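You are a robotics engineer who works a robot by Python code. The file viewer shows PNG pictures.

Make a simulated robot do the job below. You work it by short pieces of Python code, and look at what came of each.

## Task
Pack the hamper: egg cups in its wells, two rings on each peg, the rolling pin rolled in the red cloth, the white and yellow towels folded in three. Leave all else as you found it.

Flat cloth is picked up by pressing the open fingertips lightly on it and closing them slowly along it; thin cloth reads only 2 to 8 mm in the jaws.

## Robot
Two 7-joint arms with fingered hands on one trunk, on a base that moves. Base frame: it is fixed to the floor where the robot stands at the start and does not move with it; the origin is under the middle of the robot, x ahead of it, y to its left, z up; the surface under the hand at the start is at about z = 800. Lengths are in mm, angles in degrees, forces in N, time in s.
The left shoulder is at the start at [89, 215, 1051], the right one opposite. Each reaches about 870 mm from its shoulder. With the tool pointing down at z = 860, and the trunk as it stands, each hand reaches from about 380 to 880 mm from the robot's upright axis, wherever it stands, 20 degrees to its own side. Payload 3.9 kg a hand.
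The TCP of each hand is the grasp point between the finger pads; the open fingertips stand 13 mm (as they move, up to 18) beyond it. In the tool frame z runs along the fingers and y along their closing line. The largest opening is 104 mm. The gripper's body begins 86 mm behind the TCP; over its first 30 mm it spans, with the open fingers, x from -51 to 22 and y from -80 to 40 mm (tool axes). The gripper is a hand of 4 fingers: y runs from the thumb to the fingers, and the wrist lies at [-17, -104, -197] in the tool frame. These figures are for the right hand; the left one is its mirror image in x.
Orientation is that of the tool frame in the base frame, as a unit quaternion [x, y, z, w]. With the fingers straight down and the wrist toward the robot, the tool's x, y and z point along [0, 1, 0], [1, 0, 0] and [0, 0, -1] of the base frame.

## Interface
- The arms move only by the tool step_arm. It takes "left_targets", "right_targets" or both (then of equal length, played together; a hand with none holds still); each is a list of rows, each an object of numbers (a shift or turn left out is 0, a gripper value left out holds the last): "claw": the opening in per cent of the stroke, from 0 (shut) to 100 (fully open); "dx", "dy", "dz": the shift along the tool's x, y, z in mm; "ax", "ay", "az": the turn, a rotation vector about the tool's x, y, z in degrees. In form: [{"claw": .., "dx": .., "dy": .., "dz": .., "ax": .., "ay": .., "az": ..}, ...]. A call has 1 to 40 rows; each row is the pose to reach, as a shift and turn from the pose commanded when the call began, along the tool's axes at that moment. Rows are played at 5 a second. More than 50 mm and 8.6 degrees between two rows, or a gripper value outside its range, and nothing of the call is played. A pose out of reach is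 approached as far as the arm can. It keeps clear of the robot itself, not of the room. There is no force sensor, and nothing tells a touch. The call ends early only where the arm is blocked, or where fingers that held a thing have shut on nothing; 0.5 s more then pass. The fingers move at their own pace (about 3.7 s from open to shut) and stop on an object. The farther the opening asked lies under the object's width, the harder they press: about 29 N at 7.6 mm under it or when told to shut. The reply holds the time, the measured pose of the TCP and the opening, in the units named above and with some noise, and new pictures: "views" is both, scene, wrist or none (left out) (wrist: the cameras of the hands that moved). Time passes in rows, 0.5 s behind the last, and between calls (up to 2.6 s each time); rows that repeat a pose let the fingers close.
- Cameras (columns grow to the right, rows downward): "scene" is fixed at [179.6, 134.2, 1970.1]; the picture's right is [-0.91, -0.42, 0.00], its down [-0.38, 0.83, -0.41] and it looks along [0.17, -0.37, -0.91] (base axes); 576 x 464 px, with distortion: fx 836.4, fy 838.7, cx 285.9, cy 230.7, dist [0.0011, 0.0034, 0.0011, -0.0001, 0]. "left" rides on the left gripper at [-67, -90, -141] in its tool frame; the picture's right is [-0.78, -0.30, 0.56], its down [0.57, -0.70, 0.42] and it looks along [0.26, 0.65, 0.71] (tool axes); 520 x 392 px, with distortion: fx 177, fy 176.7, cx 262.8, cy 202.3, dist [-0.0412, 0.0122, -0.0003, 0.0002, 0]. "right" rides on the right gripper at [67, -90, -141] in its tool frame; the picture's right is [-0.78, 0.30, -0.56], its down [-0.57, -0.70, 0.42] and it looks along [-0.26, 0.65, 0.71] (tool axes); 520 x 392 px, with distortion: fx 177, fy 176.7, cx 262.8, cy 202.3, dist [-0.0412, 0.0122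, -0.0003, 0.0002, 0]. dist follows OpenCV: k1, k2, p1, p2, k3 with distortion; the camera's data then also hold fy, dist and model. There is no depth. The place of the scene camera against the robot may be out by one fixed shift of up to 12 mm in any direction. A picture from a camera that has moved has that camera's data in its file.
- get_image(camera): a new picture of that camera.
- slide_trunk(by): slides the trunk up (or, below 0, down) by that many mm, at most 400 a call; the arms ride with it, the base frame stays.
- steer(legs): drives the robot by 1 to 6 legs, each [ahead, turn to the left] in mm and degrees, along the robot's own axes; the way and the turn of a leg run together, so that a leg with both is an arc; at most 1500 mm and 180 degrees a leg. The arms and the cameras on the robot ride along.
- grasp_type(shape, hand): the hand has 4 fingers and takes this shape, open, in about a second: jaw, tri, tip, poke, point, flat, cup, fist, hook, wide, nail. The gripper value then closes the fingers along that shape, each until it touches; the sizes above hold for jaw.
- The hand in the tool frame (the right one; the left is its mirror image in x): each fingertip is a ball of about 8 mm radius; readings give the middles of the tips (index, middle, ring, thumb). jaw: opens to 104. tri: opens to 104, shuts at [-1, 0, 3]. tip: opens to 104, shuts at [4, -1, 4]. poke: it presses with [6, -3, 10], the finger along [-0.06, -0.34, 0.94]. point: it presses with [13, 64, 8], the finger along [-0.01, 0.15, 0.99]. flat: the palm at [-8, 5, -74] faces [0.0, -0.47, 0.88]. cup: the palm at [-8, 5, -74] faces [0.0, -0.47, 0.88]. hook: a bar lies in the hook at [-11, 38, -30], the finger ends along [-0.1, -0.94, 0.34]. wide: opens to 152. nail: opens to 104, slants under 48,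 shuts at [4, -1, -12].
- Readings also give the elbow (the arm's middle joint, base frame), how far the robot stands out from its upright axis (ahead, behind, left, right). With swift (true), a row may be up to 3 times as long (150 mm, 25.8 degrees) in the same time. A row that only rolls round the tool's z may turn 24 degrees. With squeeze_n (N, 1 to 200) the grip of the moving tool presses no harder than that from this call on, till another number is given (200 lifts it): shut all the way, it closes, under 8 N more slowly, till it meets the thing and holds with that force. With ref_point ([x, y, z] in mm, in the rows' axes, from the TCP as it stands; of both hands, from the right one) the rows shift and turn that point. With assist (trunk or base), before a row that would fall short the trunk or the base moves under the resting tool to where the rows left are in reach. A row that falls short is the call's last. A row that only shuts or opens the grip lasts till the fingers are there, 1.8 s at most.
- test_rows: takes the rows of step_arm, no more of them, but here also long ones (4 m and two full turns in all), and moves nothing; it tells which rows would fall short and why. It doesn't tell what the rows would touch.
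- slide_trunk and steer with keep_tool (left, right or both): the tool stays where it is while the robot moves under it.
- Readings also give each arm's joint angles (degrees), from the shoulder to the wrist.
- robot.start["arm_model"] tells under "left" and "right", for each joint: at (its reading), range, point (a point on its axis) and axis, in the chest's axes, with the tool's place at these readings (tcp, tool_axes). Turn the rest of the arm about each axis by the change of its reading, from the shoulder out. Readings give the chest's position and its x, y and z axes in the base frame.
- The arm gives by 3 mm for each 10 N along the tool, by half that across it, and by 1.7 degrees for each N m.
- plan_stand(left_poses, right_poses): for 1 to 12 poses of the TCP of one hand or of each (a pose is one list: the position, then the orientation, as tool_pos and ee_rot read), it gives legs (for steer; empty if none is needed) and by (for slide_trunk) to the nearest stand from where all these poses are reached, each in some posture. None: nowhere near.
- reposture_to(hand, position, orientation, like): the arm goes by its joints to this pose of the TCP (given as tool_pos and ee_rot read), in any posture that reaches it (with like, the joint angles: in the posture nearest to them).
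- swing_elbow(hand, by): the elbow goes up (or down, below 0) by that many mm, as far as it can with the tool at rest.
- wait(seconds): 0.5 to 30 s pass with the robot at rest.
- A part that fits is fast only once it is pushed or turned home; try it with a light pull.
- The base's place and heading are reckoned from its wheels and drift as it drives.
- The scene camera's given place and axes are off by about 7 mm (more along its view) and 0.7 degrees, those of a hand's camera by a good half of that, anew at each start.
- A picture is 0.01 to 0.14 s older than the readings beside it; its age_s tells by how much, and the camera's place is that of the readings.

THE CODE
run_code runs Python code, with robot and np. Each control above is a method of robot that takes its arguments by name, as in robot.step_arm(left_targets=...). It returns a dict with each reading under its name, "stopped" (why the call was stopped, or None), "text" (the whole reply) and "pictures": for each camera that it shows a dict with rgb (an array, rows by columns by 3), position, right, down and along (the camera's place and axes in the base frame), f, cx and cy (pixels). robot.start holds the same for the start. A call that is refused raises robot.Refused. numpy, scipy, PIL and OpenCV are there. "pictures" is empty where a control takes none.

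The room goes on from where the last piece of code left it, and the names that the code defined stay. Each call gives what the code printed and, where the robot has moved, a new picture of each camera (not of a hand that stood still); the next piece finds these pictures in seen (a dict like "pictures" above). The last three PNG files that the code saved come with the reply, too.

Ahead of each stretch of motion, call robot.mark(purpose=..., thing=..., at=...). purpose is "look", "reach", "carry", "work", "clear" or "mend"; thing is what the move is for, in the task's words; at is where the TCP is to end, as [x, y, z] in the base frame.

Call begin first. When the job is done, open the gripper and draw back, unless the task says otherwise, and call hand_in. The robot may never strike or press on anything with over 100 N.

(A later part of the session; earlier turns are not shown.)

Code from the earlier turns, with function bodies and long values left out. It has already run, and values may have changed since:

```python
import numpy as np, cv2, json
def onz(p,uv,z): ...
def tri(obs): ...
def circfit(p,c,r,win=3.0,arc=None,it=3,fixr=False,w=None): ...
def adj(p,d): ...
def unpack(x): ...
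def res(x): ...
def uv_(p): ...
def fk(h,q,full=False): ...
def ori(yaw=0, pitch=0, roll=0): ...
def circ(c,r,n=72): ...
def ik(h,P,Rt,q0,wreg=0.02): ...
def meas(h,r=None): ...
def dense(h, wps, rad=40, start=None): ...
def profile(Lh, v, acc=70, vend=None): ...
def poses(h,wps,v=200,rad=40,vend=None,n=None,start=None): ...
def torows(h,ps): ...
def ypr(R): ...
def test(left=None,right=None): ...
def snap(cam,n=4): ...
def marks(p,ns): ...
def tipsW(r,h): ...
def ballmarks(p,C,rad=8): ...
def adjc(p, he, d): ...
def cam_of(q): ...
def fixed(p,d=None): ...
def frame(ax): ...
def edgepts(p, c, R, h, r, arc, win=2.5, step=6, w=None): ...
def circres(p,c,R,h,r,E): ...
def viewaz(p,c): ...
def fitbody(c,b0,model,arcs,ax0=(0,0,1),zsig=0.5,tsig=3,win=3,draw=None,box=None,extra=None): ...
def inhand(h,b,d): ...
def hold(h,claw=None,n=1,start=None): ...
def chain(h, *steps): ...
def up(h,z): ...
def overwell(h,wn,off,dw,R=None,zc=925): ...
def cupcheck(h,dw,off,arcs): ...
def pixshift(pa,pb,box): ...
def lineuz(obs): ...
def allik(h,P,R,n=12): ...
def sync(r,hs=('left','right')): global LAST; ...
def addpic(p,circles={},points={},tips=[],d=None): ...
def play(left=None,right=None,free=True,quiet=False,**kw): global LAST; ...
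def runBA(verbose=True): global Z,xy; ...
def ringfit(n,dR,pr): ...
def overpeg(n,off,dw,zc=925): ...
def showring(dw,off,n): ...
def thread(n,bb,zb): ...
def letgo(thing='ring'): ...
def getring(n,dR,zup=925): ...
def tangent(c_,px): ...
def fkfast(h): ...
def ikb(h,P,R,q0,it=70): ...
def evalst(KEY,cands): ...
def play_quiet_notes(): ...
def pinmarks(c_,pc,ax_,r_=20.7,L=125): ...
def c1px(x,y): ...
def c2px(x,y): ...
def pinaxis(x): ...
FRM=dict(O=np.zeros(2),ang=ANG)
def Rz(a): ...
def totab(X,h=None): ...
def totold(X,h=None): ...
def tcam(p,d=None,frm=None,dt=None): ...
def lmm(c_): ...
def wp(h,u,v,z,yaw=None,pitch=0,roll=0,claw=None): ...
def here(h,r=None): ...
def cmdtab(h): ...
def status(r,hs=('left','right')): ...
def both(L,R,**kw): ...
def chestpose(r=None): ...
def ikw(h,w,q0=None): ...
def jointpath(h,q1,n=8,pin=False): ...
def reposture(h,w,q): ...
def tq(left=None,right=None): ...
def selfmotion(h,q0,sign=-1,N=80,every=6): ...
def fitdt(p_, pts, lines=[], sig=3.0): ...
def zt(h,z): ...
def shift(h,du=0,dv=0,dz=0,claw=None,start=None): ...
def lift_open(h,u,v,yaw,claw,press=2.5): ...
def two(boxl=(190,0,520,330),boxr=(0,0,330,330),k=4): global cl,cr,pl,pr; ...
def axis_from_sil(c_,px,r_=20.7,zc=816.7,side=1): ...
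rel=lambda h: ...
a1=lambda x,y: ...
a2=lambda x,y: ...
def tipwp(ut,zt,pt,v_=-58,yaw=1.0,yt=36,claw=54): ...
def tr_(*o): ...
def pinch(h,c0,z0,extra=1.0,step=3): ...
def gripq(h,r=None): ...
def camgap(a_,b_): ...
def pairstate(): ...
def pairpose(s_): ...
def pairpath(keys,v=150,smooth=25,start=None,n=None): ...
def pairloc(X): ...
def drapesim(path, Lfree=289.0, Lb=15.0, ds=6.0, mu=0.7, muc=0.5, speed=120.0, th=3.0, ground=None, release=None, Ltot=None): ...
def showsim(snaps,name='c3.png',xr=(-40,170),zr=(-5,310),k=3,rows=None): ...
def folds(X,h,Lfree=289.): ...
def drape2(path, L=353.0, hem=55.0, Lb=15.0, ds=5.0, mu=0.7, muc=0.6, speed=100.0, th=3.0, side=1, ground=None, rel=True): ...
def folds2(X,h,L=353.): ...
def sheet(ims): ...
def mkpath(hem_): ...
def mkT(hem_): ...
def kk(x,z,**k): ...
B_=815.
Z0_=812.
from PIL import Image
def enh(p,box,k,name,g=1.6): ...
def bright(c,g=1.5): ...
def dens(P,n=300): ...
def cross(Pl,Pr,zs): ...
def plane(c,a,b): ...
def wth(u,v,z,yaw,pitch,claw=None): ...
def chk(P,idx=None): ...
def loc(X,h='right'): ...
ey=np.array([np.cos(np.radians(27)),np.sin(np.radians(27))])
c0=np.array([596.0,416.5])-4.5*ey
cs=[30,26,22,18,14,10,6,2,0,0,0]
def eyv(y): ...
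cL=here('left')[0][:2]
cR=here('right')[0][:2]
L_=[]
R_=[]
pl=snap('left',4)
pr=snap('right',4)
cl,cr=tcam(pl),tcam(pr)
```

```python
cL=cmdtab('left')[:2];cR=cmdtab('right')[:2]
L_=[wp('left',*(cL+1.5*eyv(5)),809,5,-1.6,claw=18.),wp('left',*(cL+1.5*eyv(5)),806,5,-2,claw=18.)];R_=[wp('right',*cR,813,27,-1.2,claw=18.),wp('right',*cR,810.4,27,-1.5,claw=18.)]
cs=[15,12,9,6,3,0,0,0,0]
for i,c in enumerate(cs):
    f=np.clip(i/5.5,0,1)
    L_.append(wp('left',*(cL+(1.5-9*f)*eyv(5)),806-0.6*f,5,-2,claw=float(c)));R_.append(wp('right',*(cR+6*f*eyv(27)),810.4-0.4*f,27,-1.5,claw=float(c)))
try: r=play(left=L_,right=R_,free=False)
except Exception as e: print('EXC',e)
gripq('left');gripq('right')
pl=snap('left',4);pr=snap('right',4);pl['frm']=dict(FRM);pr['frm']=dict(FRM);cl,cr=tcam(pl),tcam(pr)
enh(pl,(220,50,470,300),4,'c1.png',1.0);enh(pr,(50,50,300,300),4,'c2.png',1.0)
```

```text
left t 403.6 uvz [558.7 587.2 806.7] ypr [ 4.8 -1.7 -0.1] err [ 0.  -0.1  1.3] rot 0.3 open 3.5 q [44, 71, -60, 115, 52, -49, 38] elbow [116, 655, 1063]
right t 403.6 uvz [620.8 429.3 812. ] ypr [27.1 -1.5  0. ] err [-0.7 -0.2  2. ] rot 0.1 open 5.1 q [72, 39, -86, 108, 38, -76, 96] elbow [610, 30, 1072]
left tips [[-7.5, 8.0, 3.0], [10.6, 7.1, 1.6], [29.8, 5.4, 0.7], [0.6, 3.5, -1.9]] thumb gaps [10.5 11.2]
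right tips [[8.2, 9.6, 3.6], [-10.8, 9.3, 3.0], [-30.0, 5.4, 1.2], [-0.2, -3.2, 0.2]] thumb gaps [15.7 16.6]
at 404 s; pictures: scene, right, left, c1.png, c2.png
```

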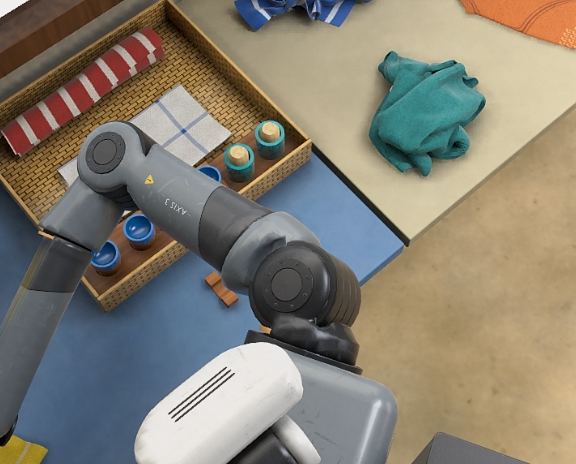

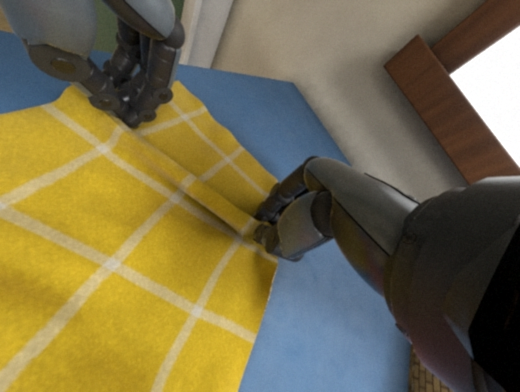

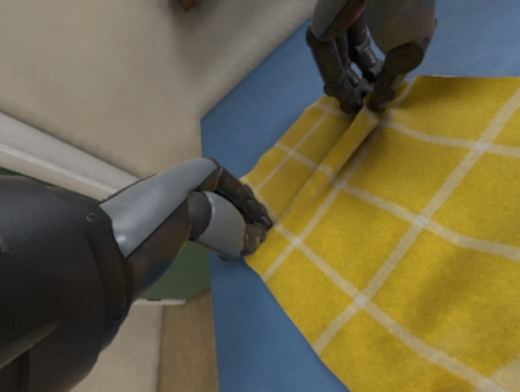

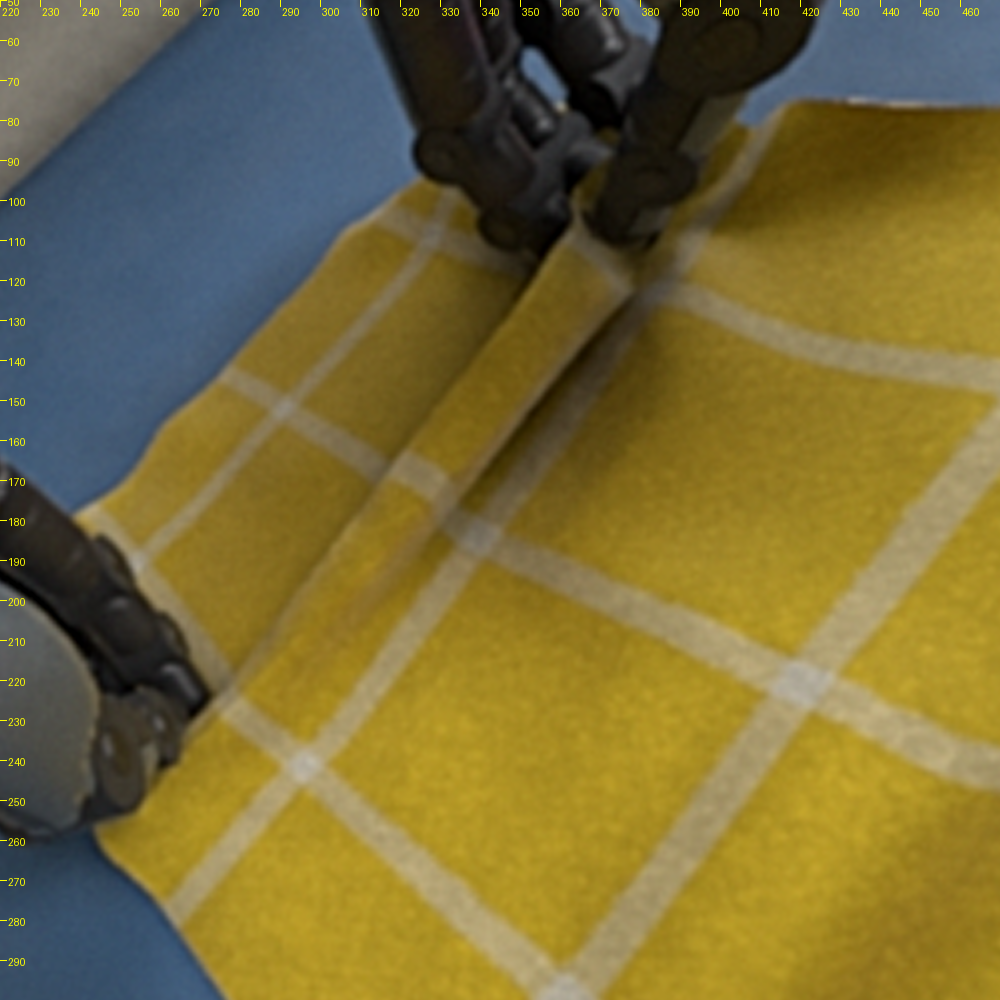

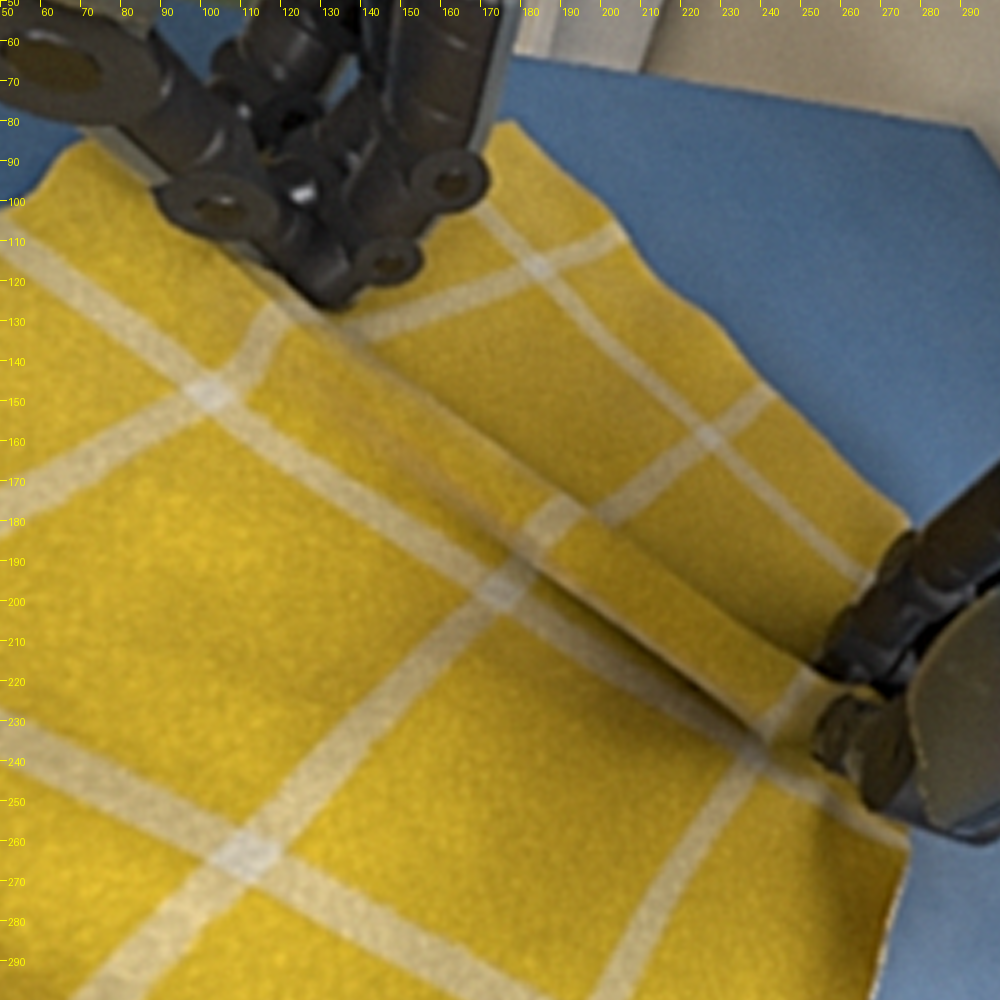

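```python
c0=cmdtab('left')[:2]
L_=[wp('left',*c0,818,5,-1,claw=6.),wp('left',*c0,828,5,0,claw=22.),wp('left',*(c0-2*eyv(5)),829,5,0.3,claw=38.),wp('left',*(c0-3*eyv(5)),829,5,0.3,claw=38.),wp('left',*(c0-3*eyv(5)),829,5,0.3,claw=38.),wp('left',*(c0-3*eyv(5)),829,5,0.3,claw=38.)]
robot.mark(purpose='mend',thing='left edge of the yellow towel (pinch missed)',at=totold([*c0,806],'left').tolist())
try: r=play(left=L_)
except Exception as e: print('EXC',e)
gripq('left')
pl=snap('left',4);pr=snap('right',4);pl['frm']=dict(FRM);pr['frm']=dict(FRM);cl,cr=tcam(pl),tcam(pr)
enh(pl,(220,170,350,300),7,'c1.png',1.05);enh(pr,(30,50,210,210),5,'c2.png',1.05)
```

```text
left t 405.0 uvz [555.9 586.9 829.8] ypr [ 4.7  0.3 -0. ] err [ 0.2 -0.1  0.8] rot 0.3 open 39.4 q [44, 74, -58, 118, 52, -48, 39] elbow [105, 657, 1073]
left tips [[-9.3, 28.1, 4.1], [11.1, 27.8, 4.8], [31.8, 28.2, -0.3], [0.0, -27.9, 3.3]] thumb gaps [56.8 56.8]
at 405 s; pictures: scene, left, c1.png, c2.png
```

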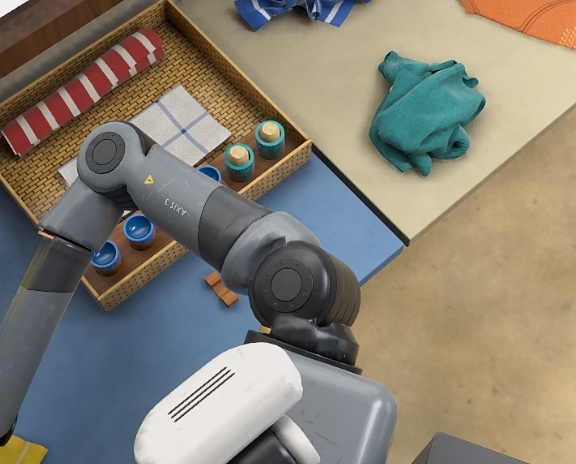

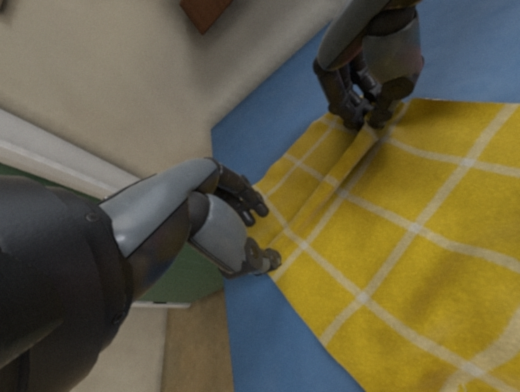

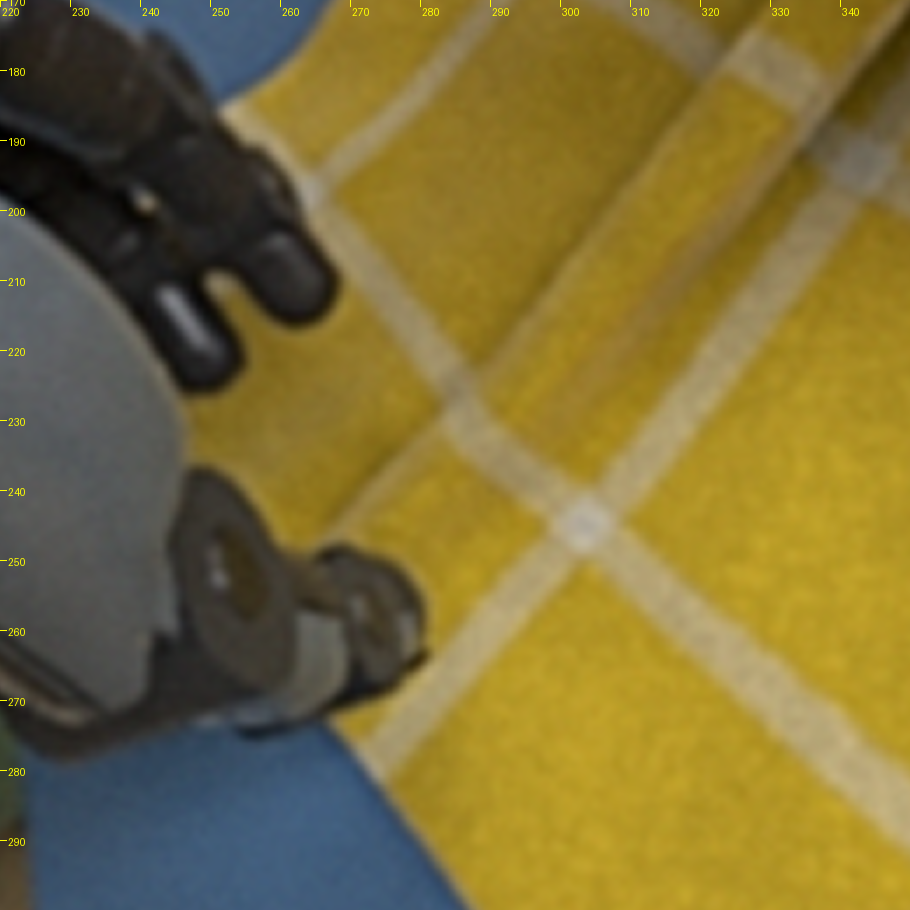

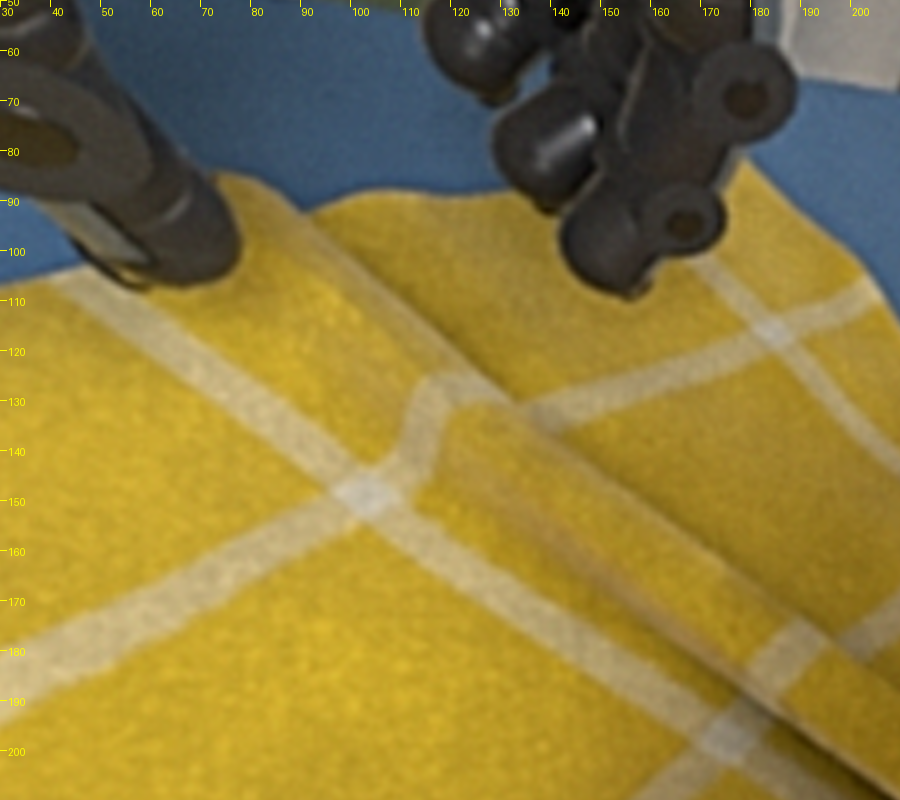

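```python
for nm,a,b,h in [('L3',(303.5,245),(103,148.5),'left'),('crestL',(290,234),(117,126),'left'),('L5',(265,197),(184,116.5),'left'),('LE3',(274,280),(43,105),'left'),('M3',(343,193),(177,197),'left'),('R3',(395,133),(239,238),'right')]:
    print(nm,end=' ');X=tr_((cl,a),(cr,b));print('      tool',loc(X,h))
print([loc(X,'left') for X in onz(cr,np.array([(76,85),(96,105),(117,126)]),815)])
print([loc(X,'left') for X in onz(cl,np.array([(266,247),(284,229)]),810)])
```

```text
L3 [540.8 560.4 798.7] [0.6 0.6]
      tool [-25.2 -17.3  31. ]
crestL [552.3 565.1 815.6] [2.5 2.5]
      tool [-21.4  -5.4  14.2]
L5 [622.8 582.3 803.5] [1. 1.]
      tool [-10.1  66.2  26.6]
LE3 [521.6 603.9 799.2] [0.9 0.9]
      tool [ 19.8 -32.9  30.5]
M3 [572.3 500.1 796.9] [0.9 0.9]
      tool [-87.8   9.1  33. ]
R3 [586.5 437.7 822. ] [3.3 3.3]
      tool [ 23.1 -27.1  -9.4]
[array([22.2, -9.5, 14.7]), array([ 2.5, -6.3, 14.8]), array([-19.2,  -2.7,  14.8])]
[array([ 9.9, -2.4, 19.8]), array([-17.4,   3.8,  19.8])]
at 405 s; pictures: none, as the robot has not moved
```

```python
c0=here('left')[0][:2]-5*eyv(5)
L_=[wp('left',*(c0+2*eyv(5)),826,5,0,claw=28.),wp('left',*c0,817,5,-0.3,claw=28.),wp('left',*c0,809,5,-0.5,claw=28.),wp('left',*c0,806.2,5,-0.5,claw=28.)]
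cs=[24,20,16,12,8,4,0,0,0,0]
for i,c in enumerate(cs):
    f=np.clip(i/7,0,1);L_.append(wp('left',*(c0+12*f*eyv(5)),806.2-0.8*f,5,-0.5,claw=float(c)))
try: r=play(left=L_,free=False)
except Exception as e: print('EXC',e)
gripq('left');gripq('right')
pl=snap('left',4);pr=snap('right',4);pl['frm']=dict(FRM);pr['frm']=dict(FRM);cl,cr=tcam(pl),tcam(pr)
enh(pl,(220,50,470,300),4,'c1.png',1.0);enh(pr,(50,50,300,300),4,'c2.png',1.0)
```

```text
left t 408.3 uvz [562.6 587.7 807.1] ypr [ 4.7 -0.3  0.1] err [-0.3  0.2  1.7] rot 0.3 open 5.9 q [44, 71, -60, 115, 51, -47, 39] elbow [116, 655, 1063]
left tips [[-8.1, 10.7, 4.2], [10.9, 10.9, 2.8], [30.4, 5.5, 0.8], [-0.1, -0.7, -0.7]] thumb gaps [14.8 16.4]
right tips [[8.2, 9.6, 3.6], [-10.8, 9.3, 3.0], [-30.0, 5.4, 1.2], [-0.2, -3.2, 0.2]] thumb gaps [15.7 16.6]
at 408 s; pictures: scene, left, c1.png, c2.png
```

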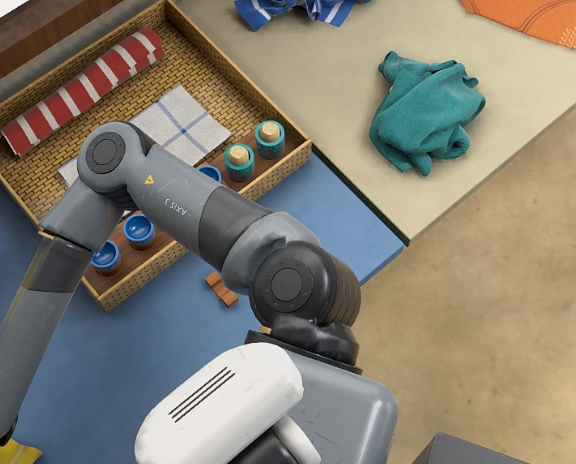

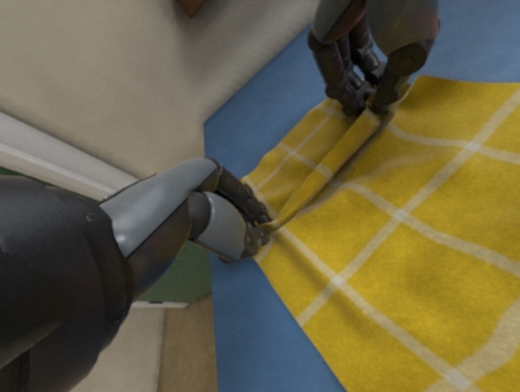

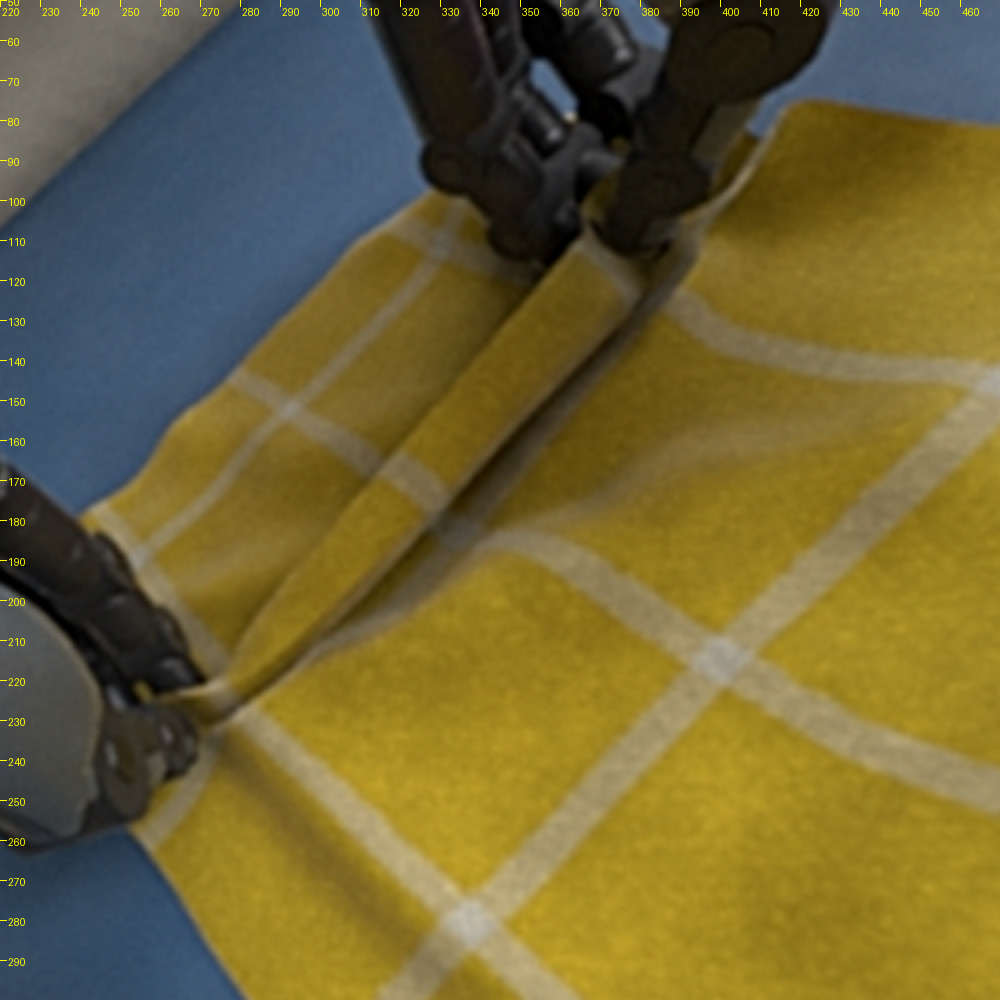

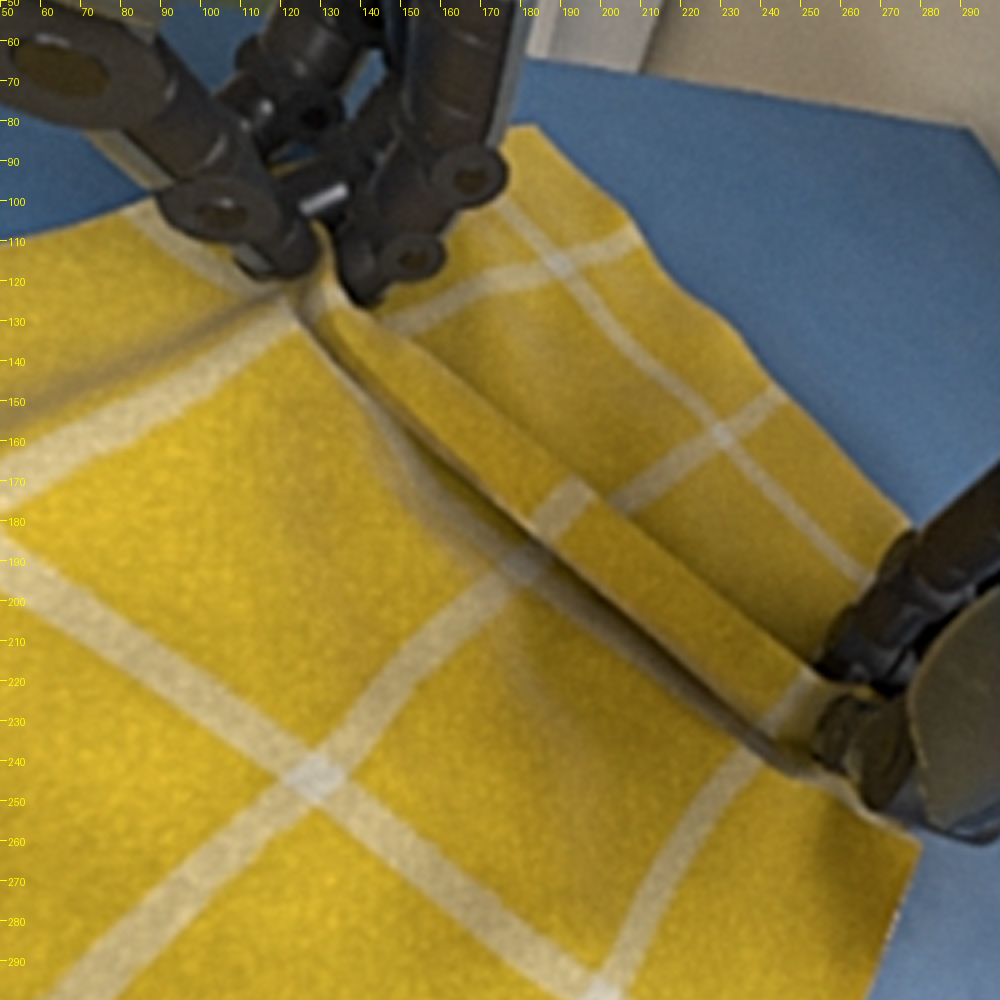

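```python
print(pairstate())
P=pairpath([dict(u=590,v=503,z=860,d=171,p=0,dz=-4.5),dict(u=610,v=480,z=985,psi=22,d=172,tl=-12,tr=10),dict(u=732,v=388,z=1080,psi=34,tl=-11,tr=11)],v=160,smooth=40)
chk(P);t=tq(**P);print(len(P['left']),t)
if 'every row' in t:
    robot.mark(purpose='carry',thing='yellow towel to the hamper',at=P['left'][-1][0].tolist())
    try: r=play(**P,free=False)
    except Exception as e: print('EXC',e)
    gripq('left');gripq('right')
```

```text
{'u': np.float64(592.1616146706313), 'v': np.float64(508.53359277599236), 'z': np.float64(807.6999999999998), 'psi': np.float64(20.361279200482514), 'd': np.float64(168.49586101869136), 'dz': np.float64(-4.599999999999909), 'tl': np.float64(-15.361279200482517), 'tr': np.float64(6.638720799517486), 'pl': np.float64(-0.5000000000000071), 'pr': np.float64(-1.5000000000000084), 'cl': 0.0, 'cr': 0.0}
0 [562. 587. 816.] [ 38.  68. -51. 115.  51. -53.  35.] 43.0 | [621. 428. 821.] [ 63.  36. -75. 108.  33. -83.  89.] 32.0 gap 77.0
3 [566. 576. 896.] [ 47.  74. -51. 121.  59. -58.  40.] 35.0 | [627. 416. 900.] [ 75.  45. -76. 116.  45. -83.  90.] 32.0 gap 80.0
6 [581. 557. 982.] [ 64.  75. -55. 122.  68. -65.  47.] 34.0 | [647. 398. 986.] [ 86.  55. -74. 118.  59. -80.  83.] 35.0 gap 80.0
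9 [ 631.  509. 1031.] [ 81.  65. -65. 114.  69. -73.  58.] 42.0 | [ 712.  358. 1035.] [ 84.  64. -67. 114.  68. -75.  63.] 40.0 gap 80.0
13 [ 684.  459. 1078.] [ 95.  52. -71. 102.  71. -79.  67.] 36.0 | [ 780.  317. 1082.] [ 83.  68. -60. 103.  79. -73.  40.] 42.0 gap 80.0
14 every row is in reach
left t 411.6 uvz [ 683.8  458.7 1077.2] ypr [22.8  0.1 -0.1] err [-0.1 -0.5 -0.5] rot 0.3 open 4.7 q [85, 47, -58, 101, 63, -87, 63] elbow [291, 602, 1159]
right t 411.6 uvz [ 780.8  315.9 1081.6] ypr [45.1  0.1  0.1] err [ 0.7 -0.8 -0.6] rot 0.1 open 4.7 q [83, 68, -60, 103, 79, -72, 40] elbow [604, -88, 1184]
left tips [[-8.1, 10.7, 4.2], [10.9, 9.9, 2.9], [30.8, 5.0, -0.4], [-0.1, -0.7, -0.7]] thumb gaps [14.8 15.7]
right tips [[8.2, 9.6, 3.6], [-10.8, 9.3, 3.0], [-30.0, 5.4, 1.2], [-0.2, -3.2, 0.2]] thumb gaps [15.7 16.6]
at 412 s; pictures: scene, right, left
```

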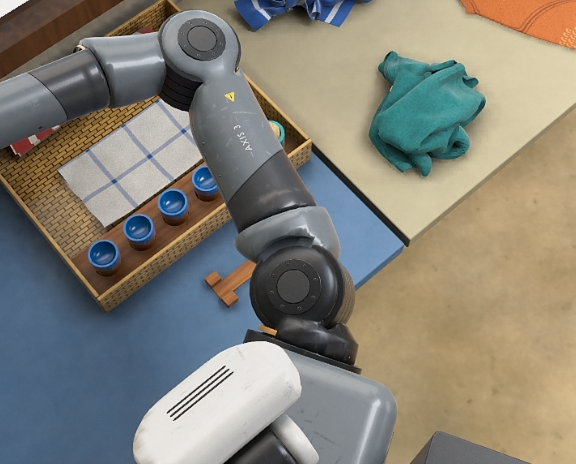

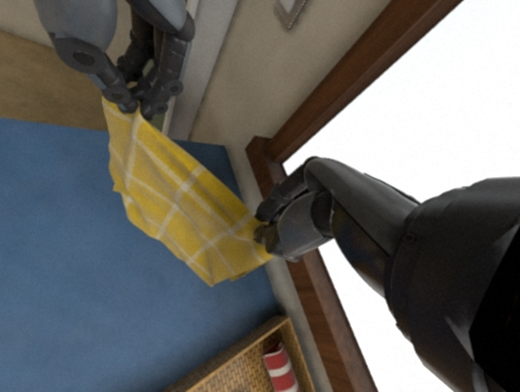

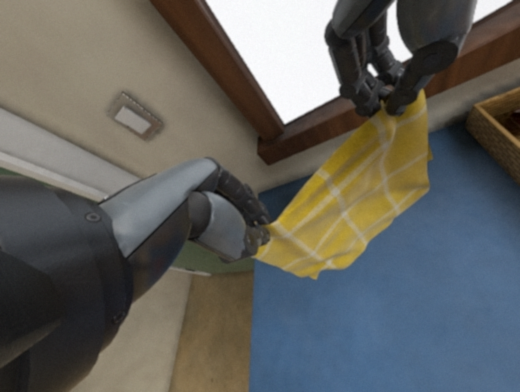

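```python
pl=snap('left',4);pr=snap('right',4);pl['frm']=dict(FRM);pr['frm']=dict(FRM);cl,cr=tcam(pl),tcam(pr);VW26=(pl,pr)
enh(pl,(240,80,450,300),5,'c1.png',1.25);enh(pr,(80,80,290,300),5,'c2.png',1.25)
print(B_,Z0_)
```

```text
815.0 812.0
at 413 s; pictures: c1.png, c2.png
```

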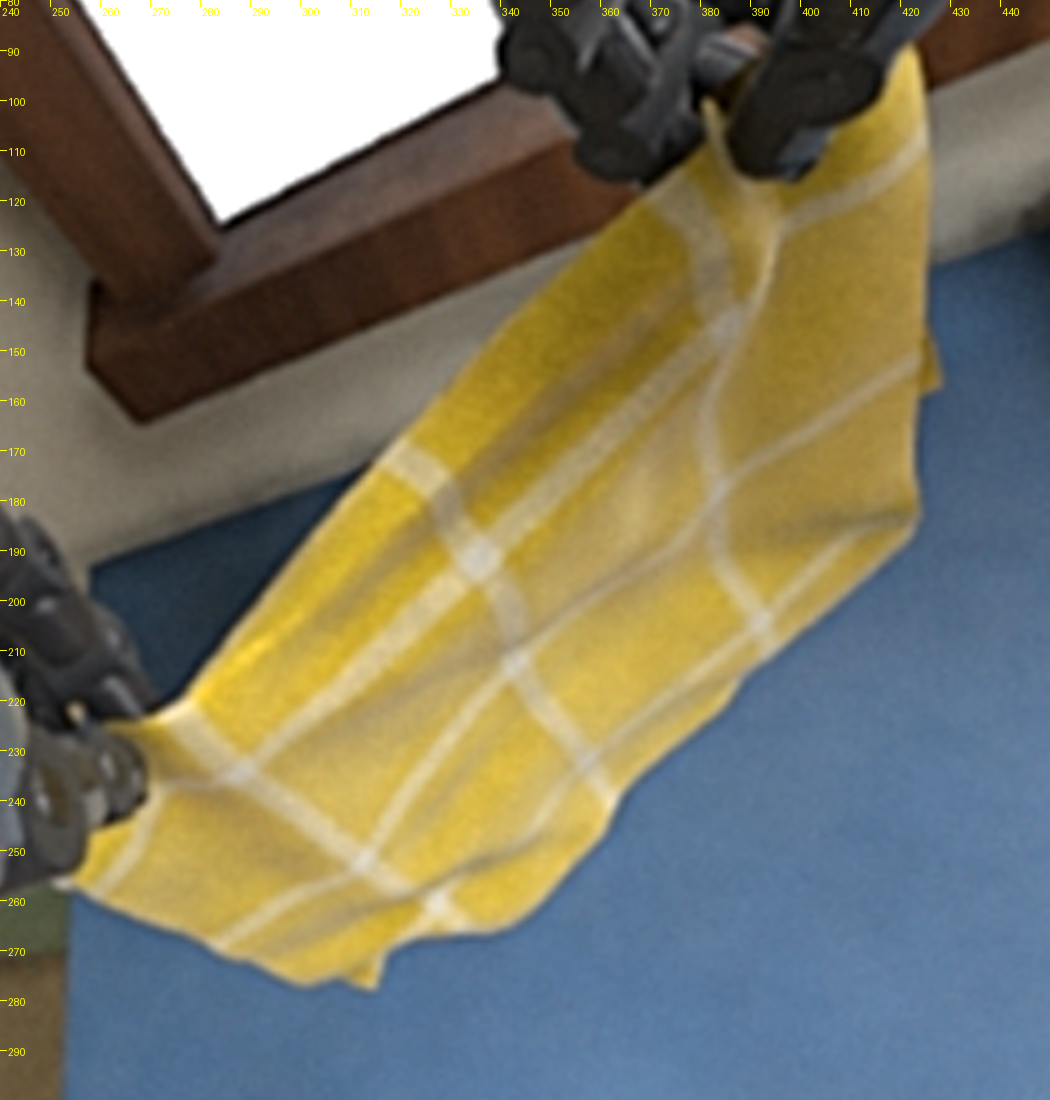

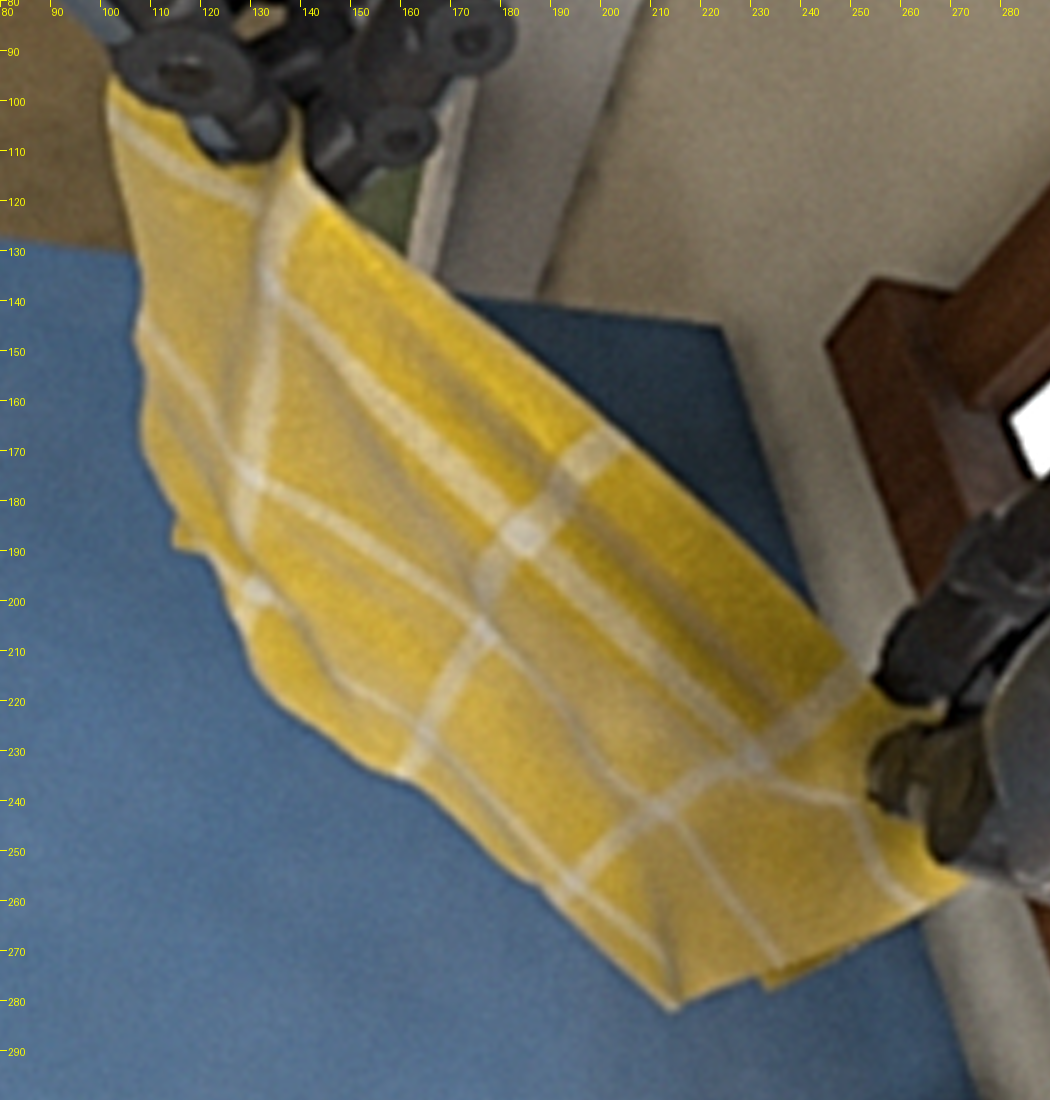

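```python
Y={}
for nm,a,b in [('L3',(288,234),(134,138)),('M3',(335.5,191),(184.5,187)),('R3',(385,145),(231,231)),('L2',(312.5,252),(130,175)),('M2',(343,212),(177,206)),('R2',(382.5,179),(212,241)),('L1',(327.5,260),(131,198.5)),('M1',(357,233),(165,227)),('R1',(392.5,204),(194.5,257)),('Mh',(362.5,241),(160.5,235)),('Lc',(315,278),(115,189)),('flapR',(428,157),(233.5,278)),('crestM',(318,169),(203,167)),('ER3',(424.5,107),(262,261)),('ER2',(423,151),(236,273)),('EL2',(283,269),(108,144)),('Rc',(423,186),(214,282))]:
    X,e=tri([(cl,a),(cr,b)]);Y[nm]=X;print(nm,pairloc(X),np.round(e,1))
```

```text
L3 [ -7.8  67.9 -21.5] [0.3 0.3]
M3 [ -5.6   2.4 -27.7] [0.5 0.5]
R3 [ -3.7 -65.8 -32.6] [0.7 0.7]
L2 [-11.1  69.1 -88.8] [0.8 0.8]
M2 [  2.1   4.2 -92.1] [0.7 0.7]
R2 [   2.3  -63.  -100.6] [0.8 0.8]
L1 [ -10.6   67.4 -153.6] [0.5 0.5]
M1 [  -4.5    4.3 -168.4] [1. 1.]
R1 [  -9.3  -64.4 -166.4] [0.4 0.4]
Mh [  -8.2    4.1 -206.4] [1.3 1.3]
Lc [  -5.7  108.8 -192.1] [1.9 1.9]
flapR [  -9.7 -126.3 -120.7] [0.6 0.6]
crestM [ 9.7  1.1 -1.1] [0.5 0.5]
ER3 [  -5.5 -115.2  -30.7] [0. 0.]
ER2 [  -7.5 -119.6 -102.6] [0.2 0.2]
EL2 [ -2.8 114.2 -85. ] [0.9 0.9]
Rc [ -13.5 -121.3 -187.7] [0.5 0.5]
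at 413 s; pictures: none, as the robot has not moved
```

```python
import time
LY=330.
def runsim(path,Lb=14,mu=0.7,hem=119.):
    t0=time.time();S,h=drape2([(x,z,0) for x,z in path],L=LY,hem=hem,Lb=Lb,side=-1,mu=mu,speed=90);print(Lb,mu,folds2(S[-1],h,LY),'%.0fs'%(time.time()-t0));return S
pa=[(-14,206),(0,196),(45,176),(80,160),(94,128),(92,113),(84,97),(66,79),(28,46),(12,24),(6,14)]
pb=[(-10,206),(4,196),(45,172),(85,135),(92,118),(88,106),(66,80),(28,46),(12,24),(6,14)]
ims=[np.array(showsim(runsim(p,Lb),name=None,xr=(-40,150),zr=(-5,220))) for p in(pa,pb) for Lb in(12,16)]
Image.fromarray(np.vstack([np.hstack(ims[:2]),np.hstack(ims[2:])])).save('c3.png')
```

```text
12 0.7 edge -4 | f1 s 105 x 97 | f2 s 215 x -3 | top edge 77 | H 16 10s
16 0.7 edge -5 | f1 s 105 x 95 | f2 s 215 x -2 | top edge 75 | H 20 11s
12 0.7 edge -7 | f1 s 105 x 95 | f2 s 215 x -3 | top edge 75 | H 16 10s
16 0.7 edge -7 | f1 s 105 x 93 | f2 s 215 x -2 | top edge 71 | H 20 10s
at 413 s; pictures: c3.png
```

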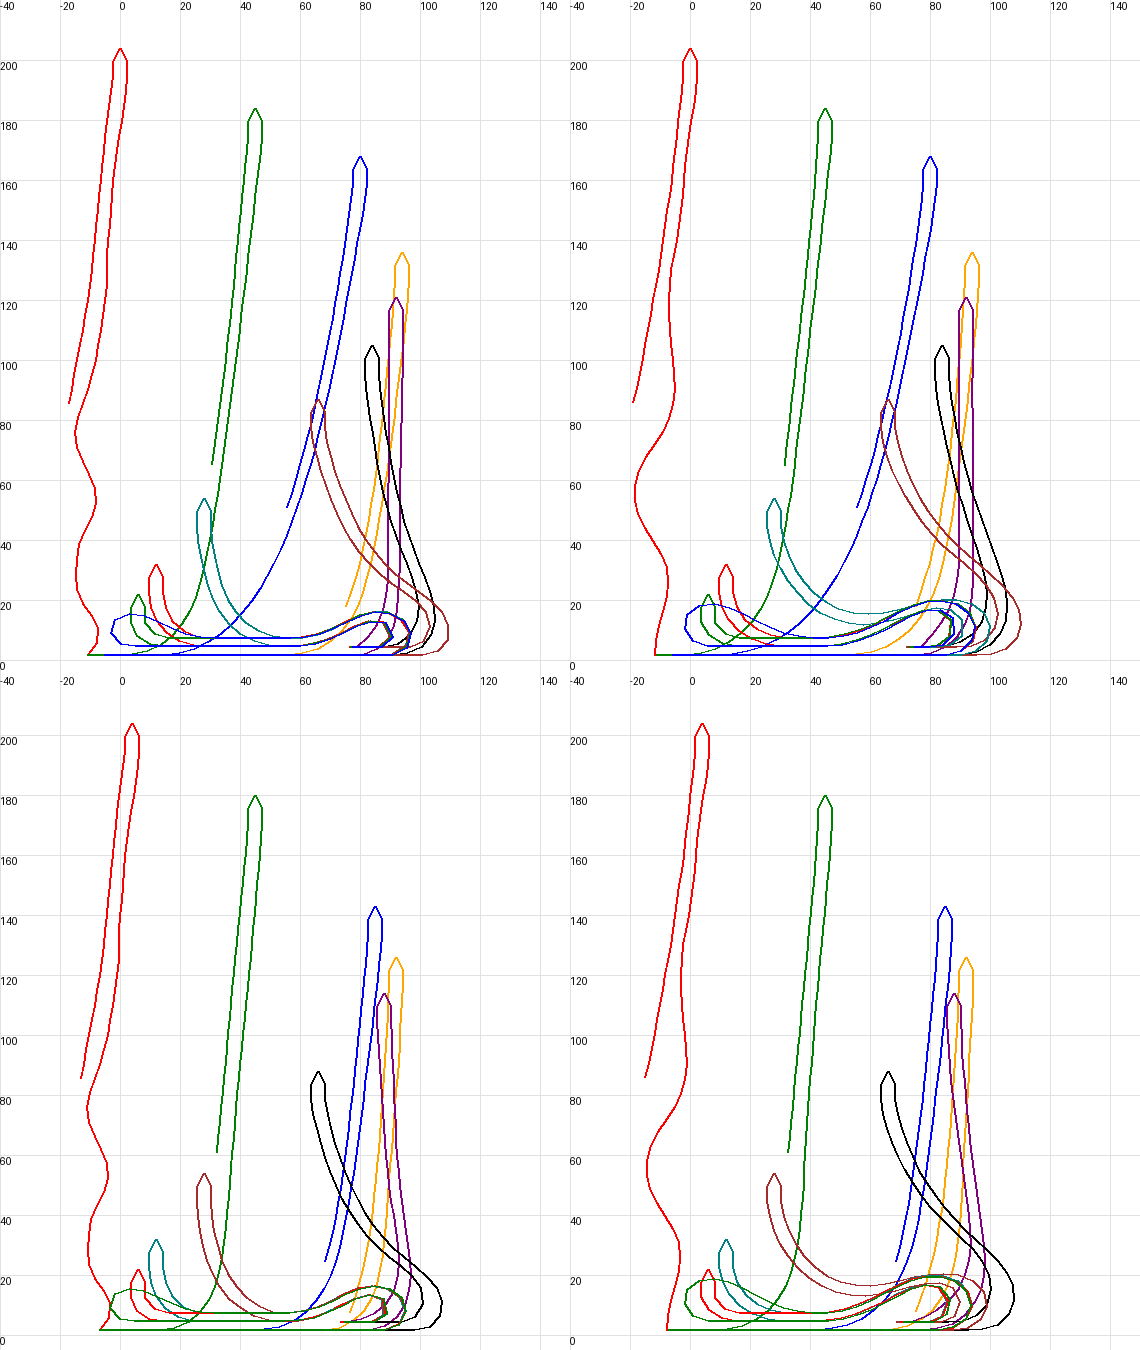

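```python
base=[(-14,210),(0,198),(45,176),(78,158)]
pc=base+[(82,135),(72,118),(58,104),(36,82),(12,50),(4,26),(2,14)]
pd=base+[(78,138),(64,120),(48,106),(22,82),(0,50),(-4,26),(-4,14)]
pe=base+[(86,135),(80,120),(62,110),(34,92),(4,56),(-2,26),(-2,14)]
ims=[np.array(showsim(runsim(p,Lb),name=None,xr=(-40,150),zr=(-5,180))) for Lb in(12,16) for p in(pc,pd,pe)]
Image.fromarray(np.vstack([np.hstack(ims[:3]),np.hstack(ims[3:])])).save('c3.png')
```

```text
12 0.7 edge -6 | f1 s 95 x 87 | f2 s 220 x -29 | top edge 79 | H 13 10s
12 0.7 edge -6 | f1 s 90 x 80 | f2 s 215 x -41 | top edge 68 | H 13 10s
12 0.7 edge -6 | f1 s 90 x 81 | f2 s 215 x -37 | top edge 74 | H 13 10s
16 0.7 edge -9 | f1 s 105 x 91 | f2 s 215 x -7 | top edge 66 | H 20 10s
16 0.7 edge -9 | f1 s 100 x 89 | f2 s 225 x -24 | top edge 76 | H 17 8s
16 0.7 edge -8 | f1 s 95 x 83 | f2 s 220 x -30 | top edge 77 | H 16 8s
at 413 s; pictures: c3.png
```

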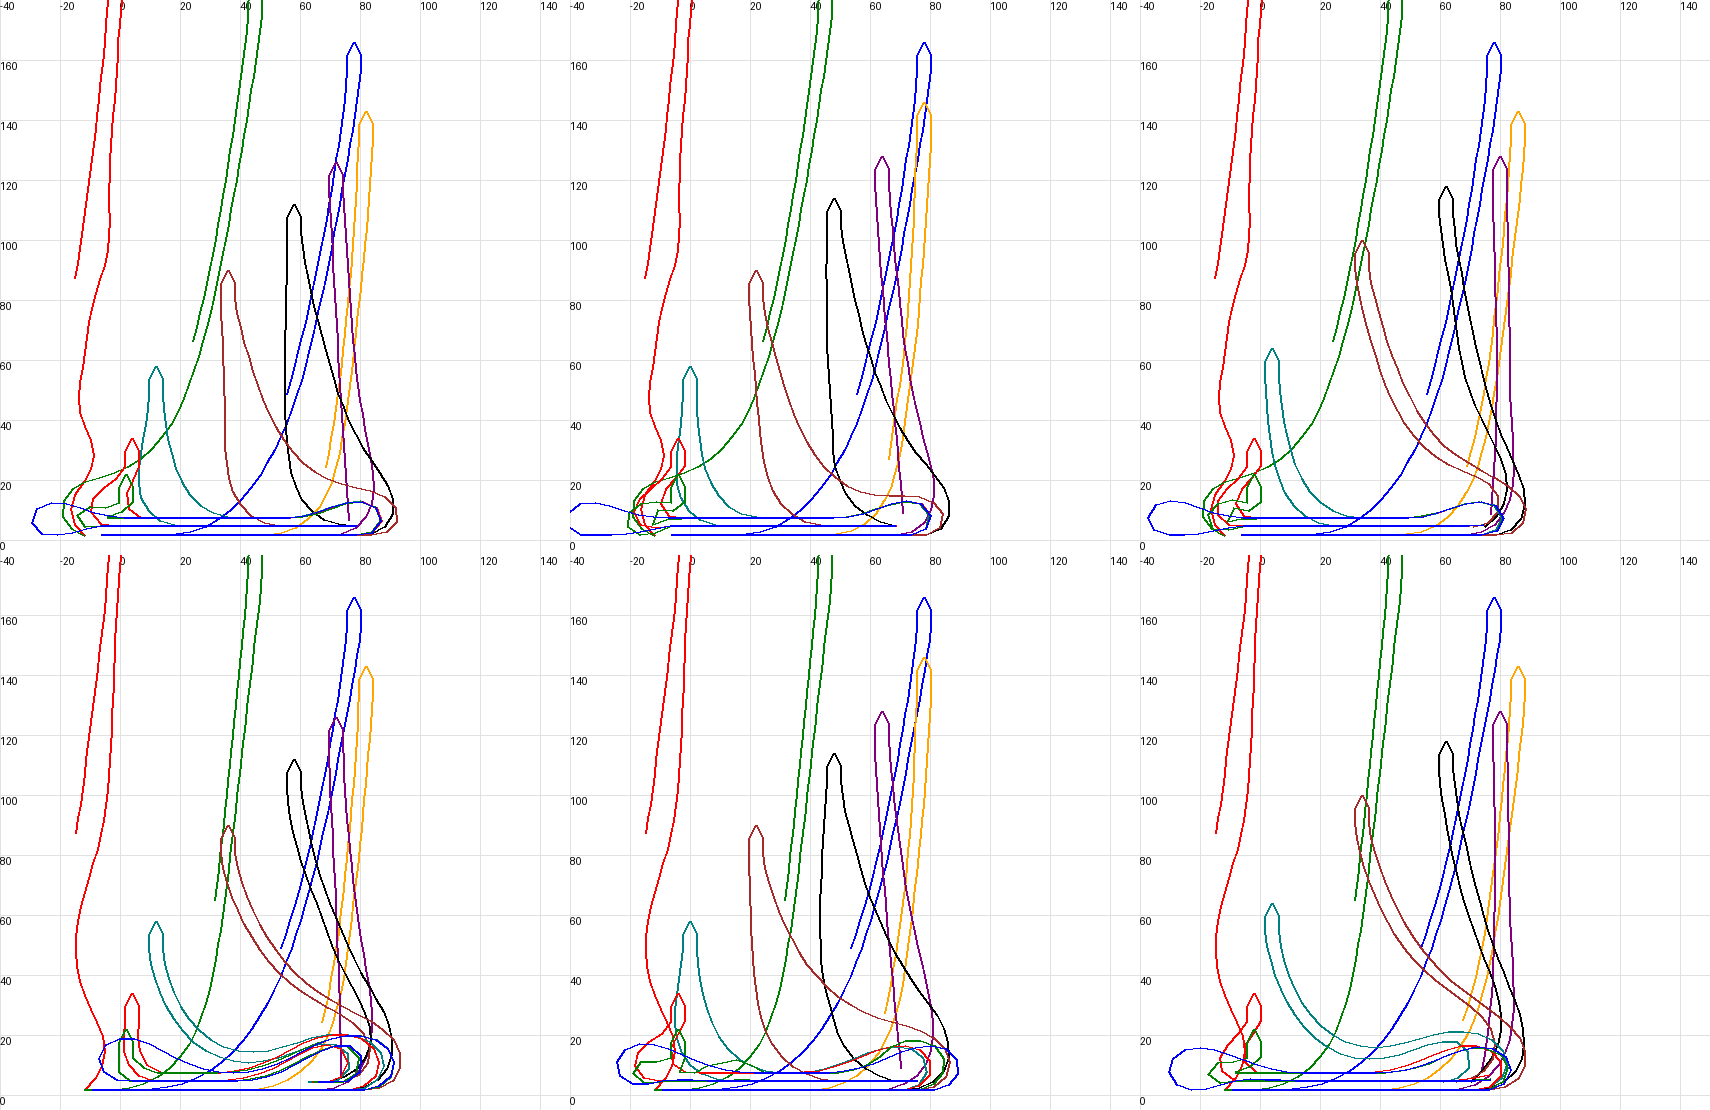

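```python
pf=base+[(80,138),(66,120),(52,105),(34,80),(16,50),(10,26),(10,14)]
def sh(p,dz): return [(x,z+dz*(z>40)) for x,z in p]
ims=[np.array(showsim(runsim(sh(pf,dz),Lb),name=None,xr=(-40,150),zr=(-5,180))) for Lb in(12,16) for dz in(-6,0,6)]
Image.fromarray(np.vstack([np.hstack(ims[:3]),np.hstack(ims[3:])])).save('c3.png')
```

```text
12 0.7 edge -11 | f1 s 105 x 88 | f2 s 225 x -27 | top edge 75 | H 13 6s
12 0.7 edge -6 | f1 s 100 x 91 | f2 s 225 x -28 | top edge 74 | H 13 6s
12 0.7 edge -1 | f1 s 95 x 89 | f2 s 225 x -36 | top edge 67 | H 13 6s
16 0.7 edge -9 | f1 s 110 x 97 | f2 s 235 x -15 | top edge 78 | H 19 6s
16 0.7 edge -9 | f1 s 110 x 98 | f2 s 235 x -15 | top edge 76 | H 19 6s
16 0.7 edge -1 | f1 s 100 x 92 | f2 s 230 x -28 | top edge 68 | H 17 6s
at 413 s; pictures: c3.png
```

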